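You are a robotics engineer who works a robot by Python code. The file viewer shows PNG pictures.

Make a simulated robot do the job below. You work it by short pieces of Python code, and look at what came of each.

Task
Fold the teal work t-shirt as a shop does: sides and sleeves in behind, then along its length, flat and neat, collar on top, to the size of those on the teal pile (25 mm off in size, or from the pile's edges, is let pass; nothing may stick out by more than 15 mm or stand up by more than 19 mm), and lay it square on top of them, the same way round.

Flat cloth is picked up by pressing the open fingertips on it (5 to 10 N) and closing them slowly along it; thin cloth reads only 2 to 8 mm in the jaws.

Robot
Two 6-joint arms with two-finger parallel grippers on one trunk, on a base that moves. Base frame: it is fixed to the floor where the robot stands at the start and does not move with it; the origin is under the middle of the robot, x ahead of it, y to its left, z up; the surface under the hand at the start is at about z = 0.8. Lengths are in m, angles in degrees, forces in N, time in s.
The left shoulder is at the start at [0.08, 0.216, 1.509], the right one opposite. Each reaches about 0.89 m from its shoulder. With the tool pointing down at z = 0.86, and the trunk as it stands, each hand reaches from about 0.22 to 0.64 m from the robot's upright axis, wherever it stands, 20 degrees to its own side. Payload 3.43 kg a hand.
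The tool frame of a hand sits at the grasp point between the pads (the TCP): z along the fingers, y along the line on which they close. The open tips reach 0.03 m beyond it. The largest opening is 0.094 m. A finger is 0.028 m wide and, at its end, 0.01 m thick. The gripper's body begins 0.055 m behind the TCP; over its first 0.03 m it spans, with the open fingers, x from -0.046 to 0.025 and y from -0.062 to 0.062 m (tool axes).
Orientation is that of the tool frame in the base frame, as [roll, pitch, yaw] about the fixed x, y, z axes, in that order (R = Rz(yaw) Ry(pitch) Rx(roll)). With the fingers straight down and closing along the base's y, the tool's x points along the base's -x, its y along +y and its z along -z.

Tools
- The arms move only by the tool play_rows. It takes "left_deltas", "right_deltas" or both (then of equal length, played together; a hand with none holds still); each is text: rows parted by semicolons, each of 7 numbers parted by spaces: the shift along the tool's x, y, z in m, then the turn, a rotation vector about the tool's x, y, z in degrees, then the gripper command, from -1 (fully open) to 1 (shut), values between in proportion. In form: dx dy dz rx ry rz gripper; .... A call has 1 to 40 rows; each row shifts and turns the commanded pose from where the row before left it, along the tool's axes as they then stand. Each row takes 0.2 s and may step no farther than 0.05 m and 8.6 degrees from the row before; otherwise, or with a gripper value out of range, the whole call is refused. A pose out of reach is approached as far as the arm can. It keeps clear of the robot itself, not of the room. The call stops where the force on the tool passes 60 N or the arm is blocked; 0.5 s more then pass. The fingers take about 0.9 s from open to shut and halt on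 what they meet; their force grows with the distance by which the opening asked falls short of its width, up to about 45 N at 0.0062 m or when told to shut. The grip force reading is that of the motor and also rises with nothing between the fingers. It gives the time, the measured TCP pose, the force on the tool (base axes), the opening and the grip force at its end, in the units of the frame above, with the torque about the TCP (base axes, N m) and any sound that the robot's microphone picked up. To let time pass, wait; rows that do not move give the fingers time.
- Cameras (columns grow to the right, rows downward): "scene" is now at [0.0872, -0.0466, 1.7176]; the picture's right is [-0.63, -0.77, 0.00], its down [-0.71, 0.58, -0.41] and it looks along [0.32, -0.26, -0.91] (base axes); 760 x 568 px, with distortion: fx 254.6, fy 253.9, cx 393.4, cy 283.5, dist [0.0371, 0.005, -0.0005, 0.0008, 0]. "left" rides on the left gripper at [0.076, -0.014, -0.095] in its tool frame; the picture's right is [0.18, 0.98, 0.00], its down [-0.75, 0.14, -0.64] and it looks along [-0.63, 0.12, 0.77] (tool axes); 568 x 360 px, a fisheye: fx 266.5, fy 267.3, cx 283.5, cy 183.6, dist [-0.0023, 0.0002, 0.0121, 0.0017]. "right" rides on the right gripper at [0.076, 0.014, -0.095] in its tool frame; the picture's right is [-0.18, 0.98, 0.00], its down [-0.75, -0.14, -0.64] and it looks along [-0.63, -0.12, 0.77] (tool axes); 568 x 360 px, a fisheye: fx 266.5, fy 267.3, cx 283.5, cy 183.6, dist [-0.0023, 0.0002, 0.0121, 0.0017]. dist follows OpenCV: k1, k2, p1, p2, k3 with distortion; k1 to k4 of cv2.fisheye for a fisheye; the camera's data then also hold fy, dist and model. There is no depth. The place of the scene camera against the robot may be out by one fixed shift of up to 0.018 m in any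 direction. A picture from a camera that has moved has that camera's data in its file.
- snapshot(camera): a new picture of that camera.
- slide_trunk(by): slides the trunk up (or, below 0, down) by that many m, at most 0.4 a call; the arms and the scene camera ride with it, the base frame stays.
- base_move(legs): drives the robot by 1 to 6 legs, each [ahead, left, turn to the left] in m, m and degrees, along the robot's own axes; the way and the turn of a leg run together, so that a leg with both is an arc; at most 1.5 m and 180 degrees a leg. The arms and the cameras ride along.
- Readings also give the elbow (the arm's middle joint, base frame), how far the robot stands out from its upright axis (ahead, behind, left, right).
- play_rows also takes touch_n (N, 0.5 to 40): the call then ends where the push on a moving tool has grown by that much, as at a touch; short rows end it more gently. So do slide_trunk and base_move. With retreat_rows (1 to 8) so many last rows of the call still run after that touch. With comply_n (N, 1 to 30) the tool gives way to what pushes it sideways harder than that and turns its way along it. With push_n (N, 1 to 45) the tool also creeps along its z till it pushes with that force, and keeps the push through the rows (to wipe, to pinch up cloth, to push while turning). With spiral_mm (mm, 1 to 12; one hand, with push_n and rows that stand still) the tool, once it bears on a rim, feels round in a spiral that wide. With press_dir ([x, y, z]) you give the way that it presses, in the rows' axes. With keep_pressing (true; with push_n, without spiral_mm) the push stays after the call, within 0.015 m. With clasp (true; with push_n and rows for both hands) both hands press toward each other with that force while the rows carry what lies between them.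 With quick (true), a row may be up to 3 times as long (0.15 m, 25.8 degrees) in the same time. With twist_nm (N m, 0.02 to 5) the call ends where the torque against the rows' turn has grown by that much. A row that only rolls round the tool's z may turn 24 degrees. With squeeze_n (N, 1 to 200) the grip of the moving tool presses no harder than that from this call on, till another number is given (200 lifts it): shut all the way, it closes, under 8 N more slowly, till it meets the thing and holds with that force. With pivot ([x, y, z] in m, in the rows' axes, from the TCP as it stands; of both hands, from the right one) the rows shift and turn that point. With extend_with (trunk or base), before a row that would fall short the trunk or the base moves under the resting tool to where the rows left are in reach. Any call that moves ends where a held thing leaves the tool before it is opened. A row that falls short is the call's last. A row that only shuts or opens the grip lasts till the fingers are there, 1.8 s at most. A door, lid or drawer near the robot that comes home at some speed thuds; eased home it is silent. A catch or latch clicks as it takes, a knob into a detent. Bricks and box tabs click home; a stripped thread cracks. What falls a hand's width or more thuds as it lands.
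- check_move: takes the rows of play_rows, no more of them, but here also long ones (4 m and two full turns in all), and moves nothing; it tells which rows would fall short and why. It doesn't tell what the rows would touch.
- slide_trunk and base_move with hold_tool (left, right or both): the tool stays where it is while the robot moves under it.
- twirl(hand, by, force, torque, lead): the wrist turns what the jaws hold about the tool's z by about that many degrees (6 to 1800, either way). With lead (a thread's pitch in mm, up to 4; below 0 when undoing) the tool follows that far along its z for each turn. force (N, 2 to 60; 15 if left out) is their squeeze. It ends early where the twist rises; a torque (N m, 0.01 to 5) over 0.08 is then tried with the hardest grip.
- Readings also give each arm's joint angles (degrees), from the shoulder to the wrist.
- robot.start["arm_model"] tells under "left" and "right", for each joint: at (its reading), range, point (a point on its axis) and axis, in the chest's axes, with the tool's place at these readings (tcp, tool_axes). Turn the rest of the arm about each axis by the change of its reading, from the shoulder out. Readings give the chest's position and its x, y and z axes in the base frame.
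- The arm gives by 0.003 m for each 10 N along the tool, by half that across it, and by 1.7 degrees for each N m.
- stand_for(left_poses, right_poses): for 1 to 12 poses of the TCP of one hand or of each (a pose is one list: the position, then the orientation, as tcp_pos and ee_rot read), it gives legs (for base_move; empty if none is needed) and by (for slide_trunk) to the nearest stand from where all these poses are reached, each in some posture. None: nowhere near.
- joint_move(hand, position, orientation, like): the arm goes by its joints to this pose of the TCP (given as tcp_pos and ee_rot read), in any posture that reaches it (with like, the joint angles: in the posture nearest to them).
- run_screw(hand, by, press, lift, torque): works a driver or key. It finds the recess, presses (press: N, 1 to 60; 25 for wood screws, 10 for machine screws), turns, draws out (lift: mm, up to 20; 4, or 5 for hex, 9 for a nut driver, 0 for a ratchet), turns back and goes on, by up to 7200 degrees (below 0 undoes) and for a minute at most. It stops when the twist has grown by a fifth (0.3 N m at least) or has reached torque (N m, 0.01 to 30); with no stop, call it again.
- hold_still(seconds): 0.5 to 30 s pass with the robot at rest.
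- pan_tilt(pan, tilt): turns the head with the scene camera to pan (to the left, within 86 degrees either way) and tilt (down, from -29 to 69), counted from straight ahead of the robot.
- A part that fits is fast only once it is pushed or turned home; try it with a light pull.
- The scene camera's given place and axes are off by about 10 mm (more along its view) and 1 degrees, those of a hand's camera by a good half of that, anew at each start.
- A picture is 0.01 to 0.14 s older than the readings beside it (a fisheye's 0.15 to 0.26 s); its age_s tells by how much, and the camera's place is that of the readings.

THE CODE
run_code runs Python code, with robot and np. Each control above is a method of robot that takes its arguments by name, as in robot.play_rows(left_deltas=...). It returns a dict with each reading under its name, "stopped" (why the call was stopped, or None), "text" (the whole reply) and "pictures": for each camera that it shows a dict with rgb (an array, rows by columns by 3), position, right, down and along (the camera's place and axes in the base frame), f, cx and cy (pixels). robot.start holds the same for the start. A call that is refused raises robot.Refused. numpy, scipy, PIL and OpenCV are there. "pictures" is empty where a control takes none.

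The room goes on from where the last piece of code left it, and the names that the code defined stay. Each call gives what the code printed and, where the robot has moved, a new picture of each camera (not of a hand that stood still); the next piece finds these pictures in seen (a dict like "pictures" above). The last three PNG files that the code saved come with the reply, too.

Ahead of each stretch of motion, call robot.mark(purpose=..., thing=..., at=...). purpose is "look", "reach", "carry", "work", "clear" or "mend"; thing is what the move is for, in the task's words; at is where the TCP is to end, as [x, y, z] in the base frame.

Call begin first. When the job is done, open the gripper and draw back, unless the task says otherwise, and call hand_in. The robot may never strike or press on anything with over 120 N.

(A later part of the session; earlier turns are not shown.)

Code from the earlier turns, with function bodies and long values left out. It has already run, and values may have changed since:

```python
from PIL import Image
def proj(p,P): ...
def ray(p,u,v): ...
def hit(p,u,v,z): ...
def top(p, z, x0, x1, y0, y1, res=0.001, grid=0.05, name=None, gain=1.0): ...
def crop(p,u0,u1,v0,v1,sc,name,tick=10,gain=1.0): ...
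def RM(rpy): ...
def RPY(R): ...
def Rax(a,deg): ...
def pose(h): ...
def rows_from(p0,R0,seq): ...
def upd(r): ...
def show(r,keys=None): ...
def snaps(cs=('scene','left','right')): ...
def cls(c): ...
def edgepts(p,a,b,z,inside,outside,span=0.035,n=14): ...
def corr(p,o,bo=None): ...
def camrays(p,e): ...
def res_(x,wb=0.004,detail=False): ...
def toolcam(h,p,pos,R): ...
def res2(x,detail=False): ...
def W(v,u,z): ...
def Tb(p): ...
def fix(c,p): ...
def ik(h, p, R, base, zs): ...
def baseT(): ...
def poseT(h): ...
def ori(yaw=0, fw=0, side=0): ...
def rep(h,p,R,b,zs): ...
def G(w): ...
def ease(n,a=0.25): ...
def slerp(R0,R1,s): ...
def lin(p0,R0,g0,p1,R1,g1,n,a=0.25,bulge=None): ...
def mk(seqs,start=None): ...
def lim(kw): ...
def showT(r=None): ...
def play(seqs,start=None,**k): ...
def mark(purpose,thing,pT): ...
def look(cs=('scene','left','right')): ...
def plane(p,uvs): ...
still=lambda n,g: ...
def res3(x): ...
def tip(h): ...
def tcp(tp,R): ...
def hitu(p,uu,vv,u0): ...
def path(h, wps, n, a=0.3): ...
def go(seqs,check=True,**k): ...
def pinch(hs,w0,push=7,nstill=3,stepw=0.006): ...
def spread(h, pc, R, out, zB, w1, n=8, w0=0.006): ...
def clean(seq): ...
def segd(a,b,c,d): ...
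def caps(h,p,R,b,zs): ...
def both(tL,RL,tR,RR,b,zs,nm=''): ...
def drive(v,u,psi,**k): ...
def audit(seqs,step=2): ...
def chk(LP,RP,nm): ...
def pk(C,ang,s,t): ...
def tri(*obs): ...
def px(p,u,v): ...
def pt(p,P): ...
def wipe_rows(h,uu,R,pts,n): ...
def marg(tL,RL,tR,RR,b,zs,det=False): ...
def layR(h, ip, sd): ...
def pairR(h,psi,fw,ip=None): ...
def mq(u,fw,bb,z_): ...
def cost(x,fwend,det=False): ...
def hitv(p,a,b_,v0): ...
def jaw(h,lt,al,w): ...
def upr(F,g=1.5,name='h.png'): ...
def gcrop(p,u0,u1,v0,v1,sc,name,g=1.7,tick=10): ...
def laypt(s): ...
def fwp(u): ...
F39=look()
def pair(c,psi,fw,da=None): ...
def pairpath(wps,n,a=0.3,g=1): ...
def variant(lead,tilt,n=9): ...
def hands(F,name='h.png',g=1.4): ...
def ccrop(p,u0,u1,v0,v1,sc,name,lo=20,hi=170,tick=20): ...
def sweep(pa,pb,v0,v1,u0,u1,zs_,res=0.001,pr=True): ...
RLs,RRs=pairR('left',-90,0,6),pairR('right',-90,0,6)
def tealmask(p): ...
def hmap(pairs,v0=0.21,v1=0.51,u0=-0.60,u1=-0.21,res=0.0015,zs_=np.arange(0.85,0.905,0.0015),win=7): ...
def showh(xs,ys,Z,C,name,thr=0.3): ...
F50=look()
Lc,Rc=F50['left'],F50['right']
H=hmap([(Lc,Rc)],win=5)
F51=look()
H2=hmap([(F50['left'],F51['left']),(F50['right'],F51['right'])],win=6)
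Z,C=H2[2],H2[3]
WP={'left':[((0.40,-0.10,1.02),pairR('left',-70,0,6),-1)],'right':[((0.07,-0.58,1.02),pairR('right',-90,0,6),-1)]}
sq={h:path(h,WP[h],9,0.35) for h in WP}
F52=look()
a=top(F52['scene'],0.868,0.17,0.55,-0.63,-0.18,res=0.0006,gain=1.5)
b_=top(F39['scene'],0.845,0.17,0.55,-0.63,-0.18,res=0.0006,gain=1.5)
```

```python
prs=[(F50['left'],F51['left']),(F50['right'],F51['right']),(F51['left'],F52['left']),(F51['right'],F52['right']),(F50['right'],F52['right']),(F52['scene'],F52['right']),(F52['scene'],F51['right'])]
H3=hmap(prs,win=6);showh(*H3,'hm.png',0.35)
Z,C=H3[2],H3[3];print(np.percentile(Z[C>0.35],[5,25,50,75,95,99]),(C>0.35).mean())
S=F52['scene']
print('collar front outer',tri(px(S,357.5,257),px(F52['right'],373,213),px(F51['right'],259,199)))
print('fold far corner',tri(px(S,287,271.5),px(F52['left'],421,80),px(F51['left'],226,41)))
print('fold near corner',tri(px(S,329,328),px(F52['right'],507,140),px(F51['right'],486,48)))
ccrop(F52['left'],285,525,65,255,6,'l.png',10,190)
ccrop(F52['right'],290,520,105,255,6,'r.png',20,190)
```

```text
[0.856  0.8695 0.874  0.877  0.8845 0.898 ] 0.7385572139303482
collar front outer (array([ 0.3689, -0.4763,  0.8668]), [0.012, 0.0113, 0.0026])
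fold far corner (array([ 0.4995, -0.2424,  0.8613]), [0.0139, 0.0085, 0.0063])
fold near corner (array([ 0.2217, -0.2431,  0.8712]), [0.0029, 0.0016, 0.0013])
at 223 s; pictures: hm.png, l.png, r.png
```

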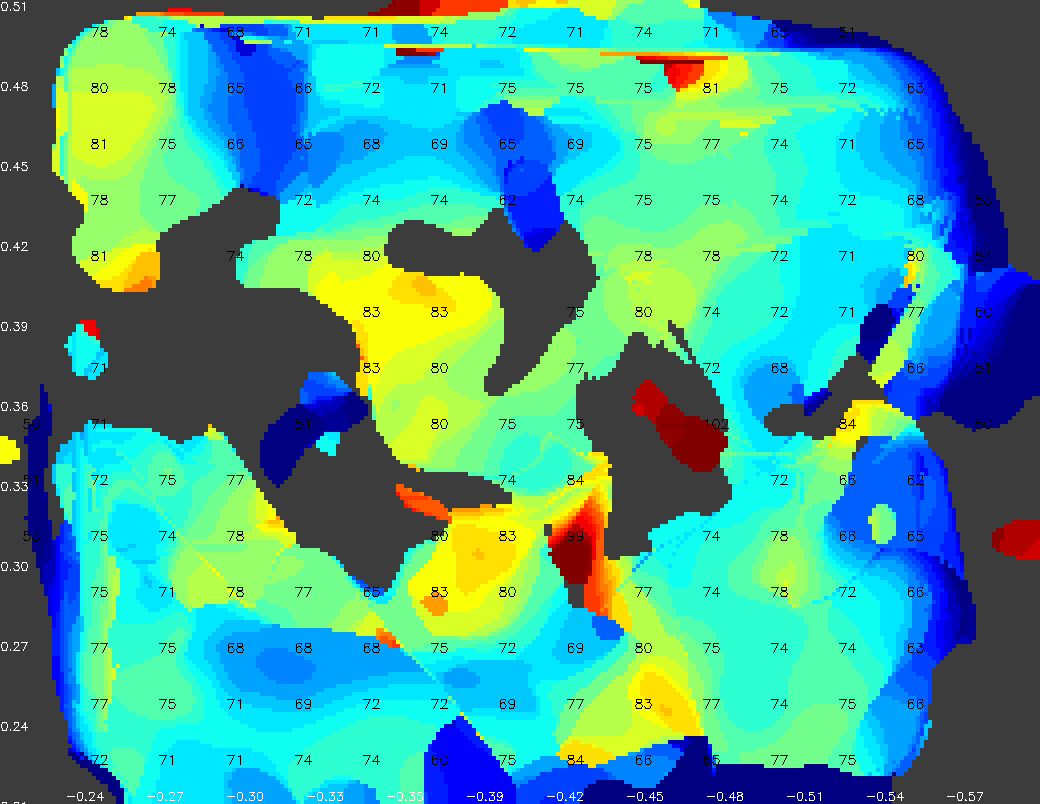

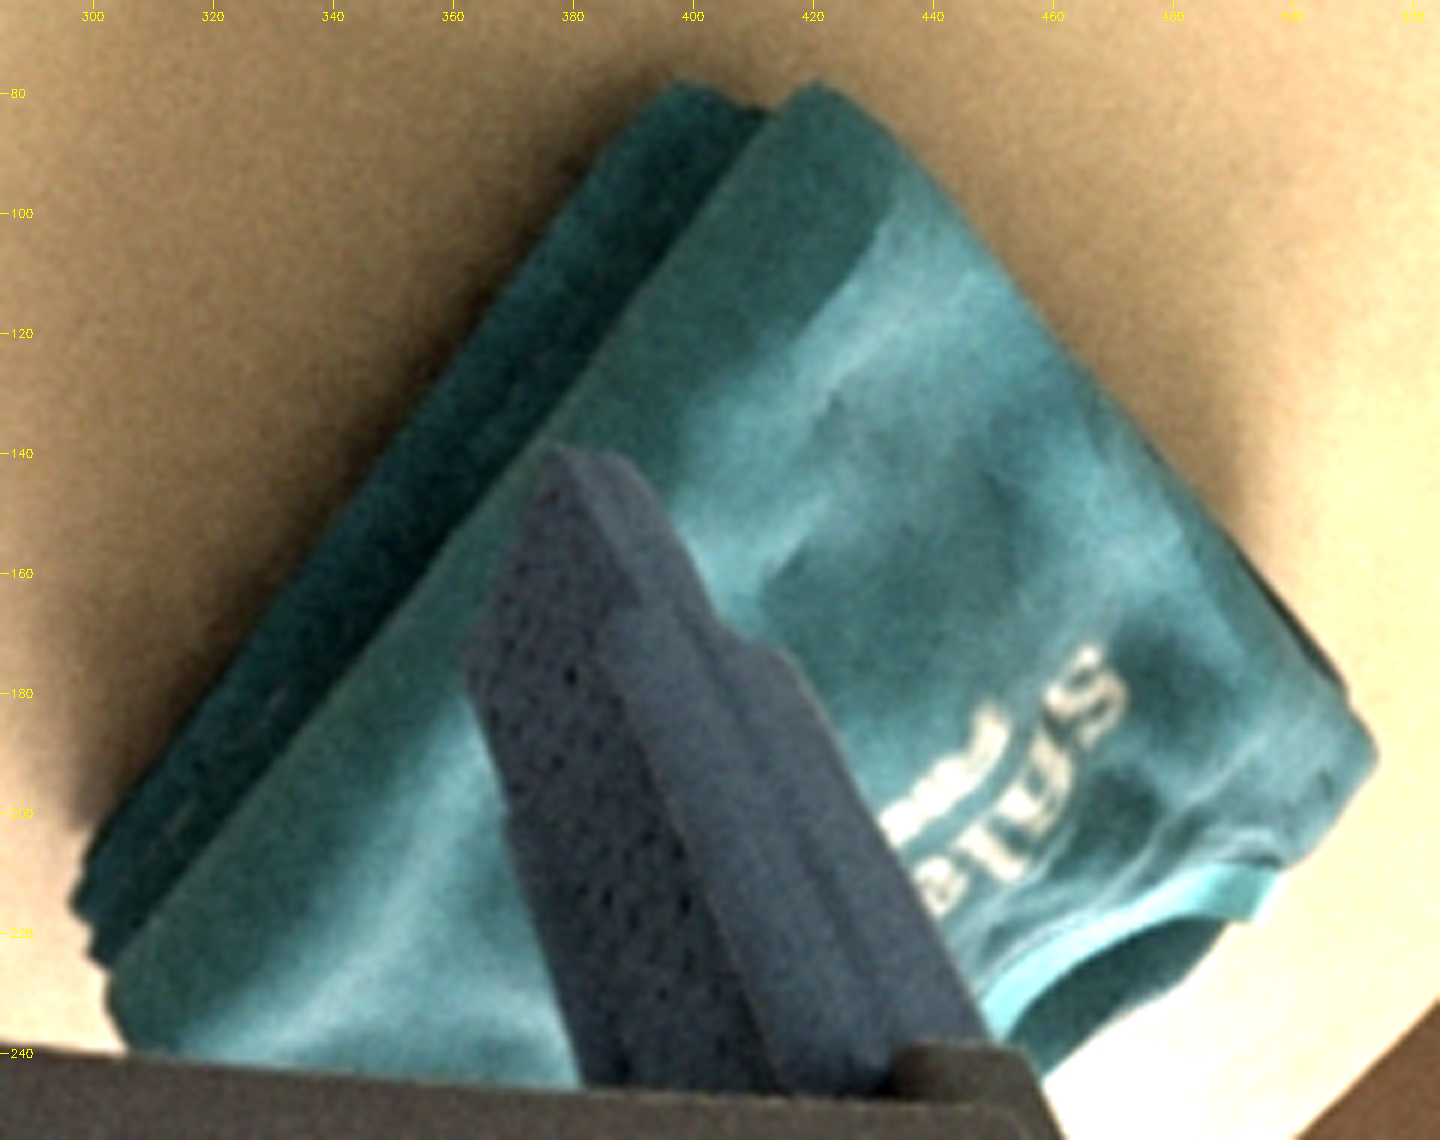

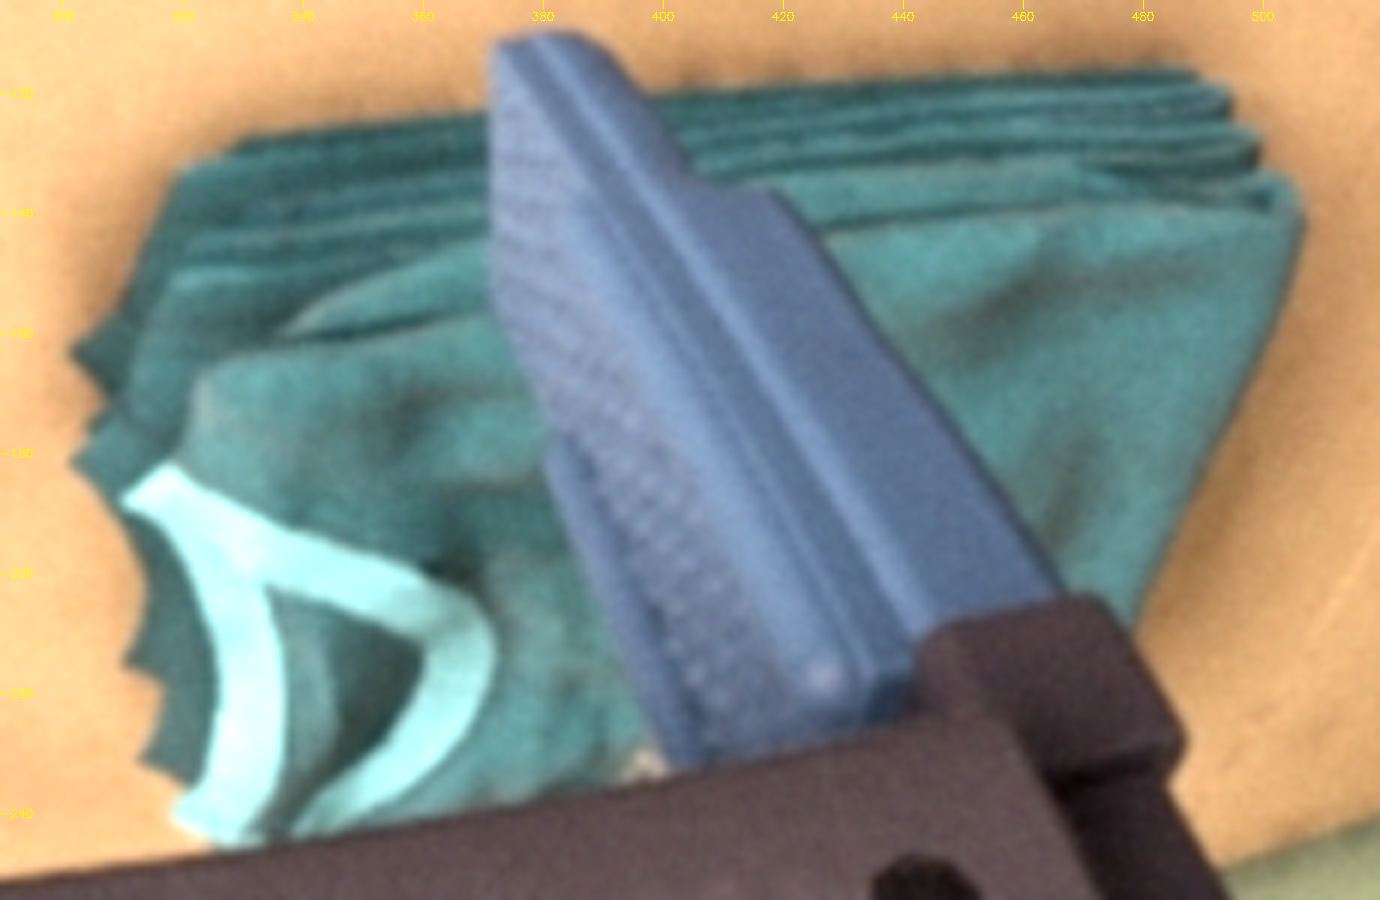

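Request:
hand_in()

```text
Handed in.
```

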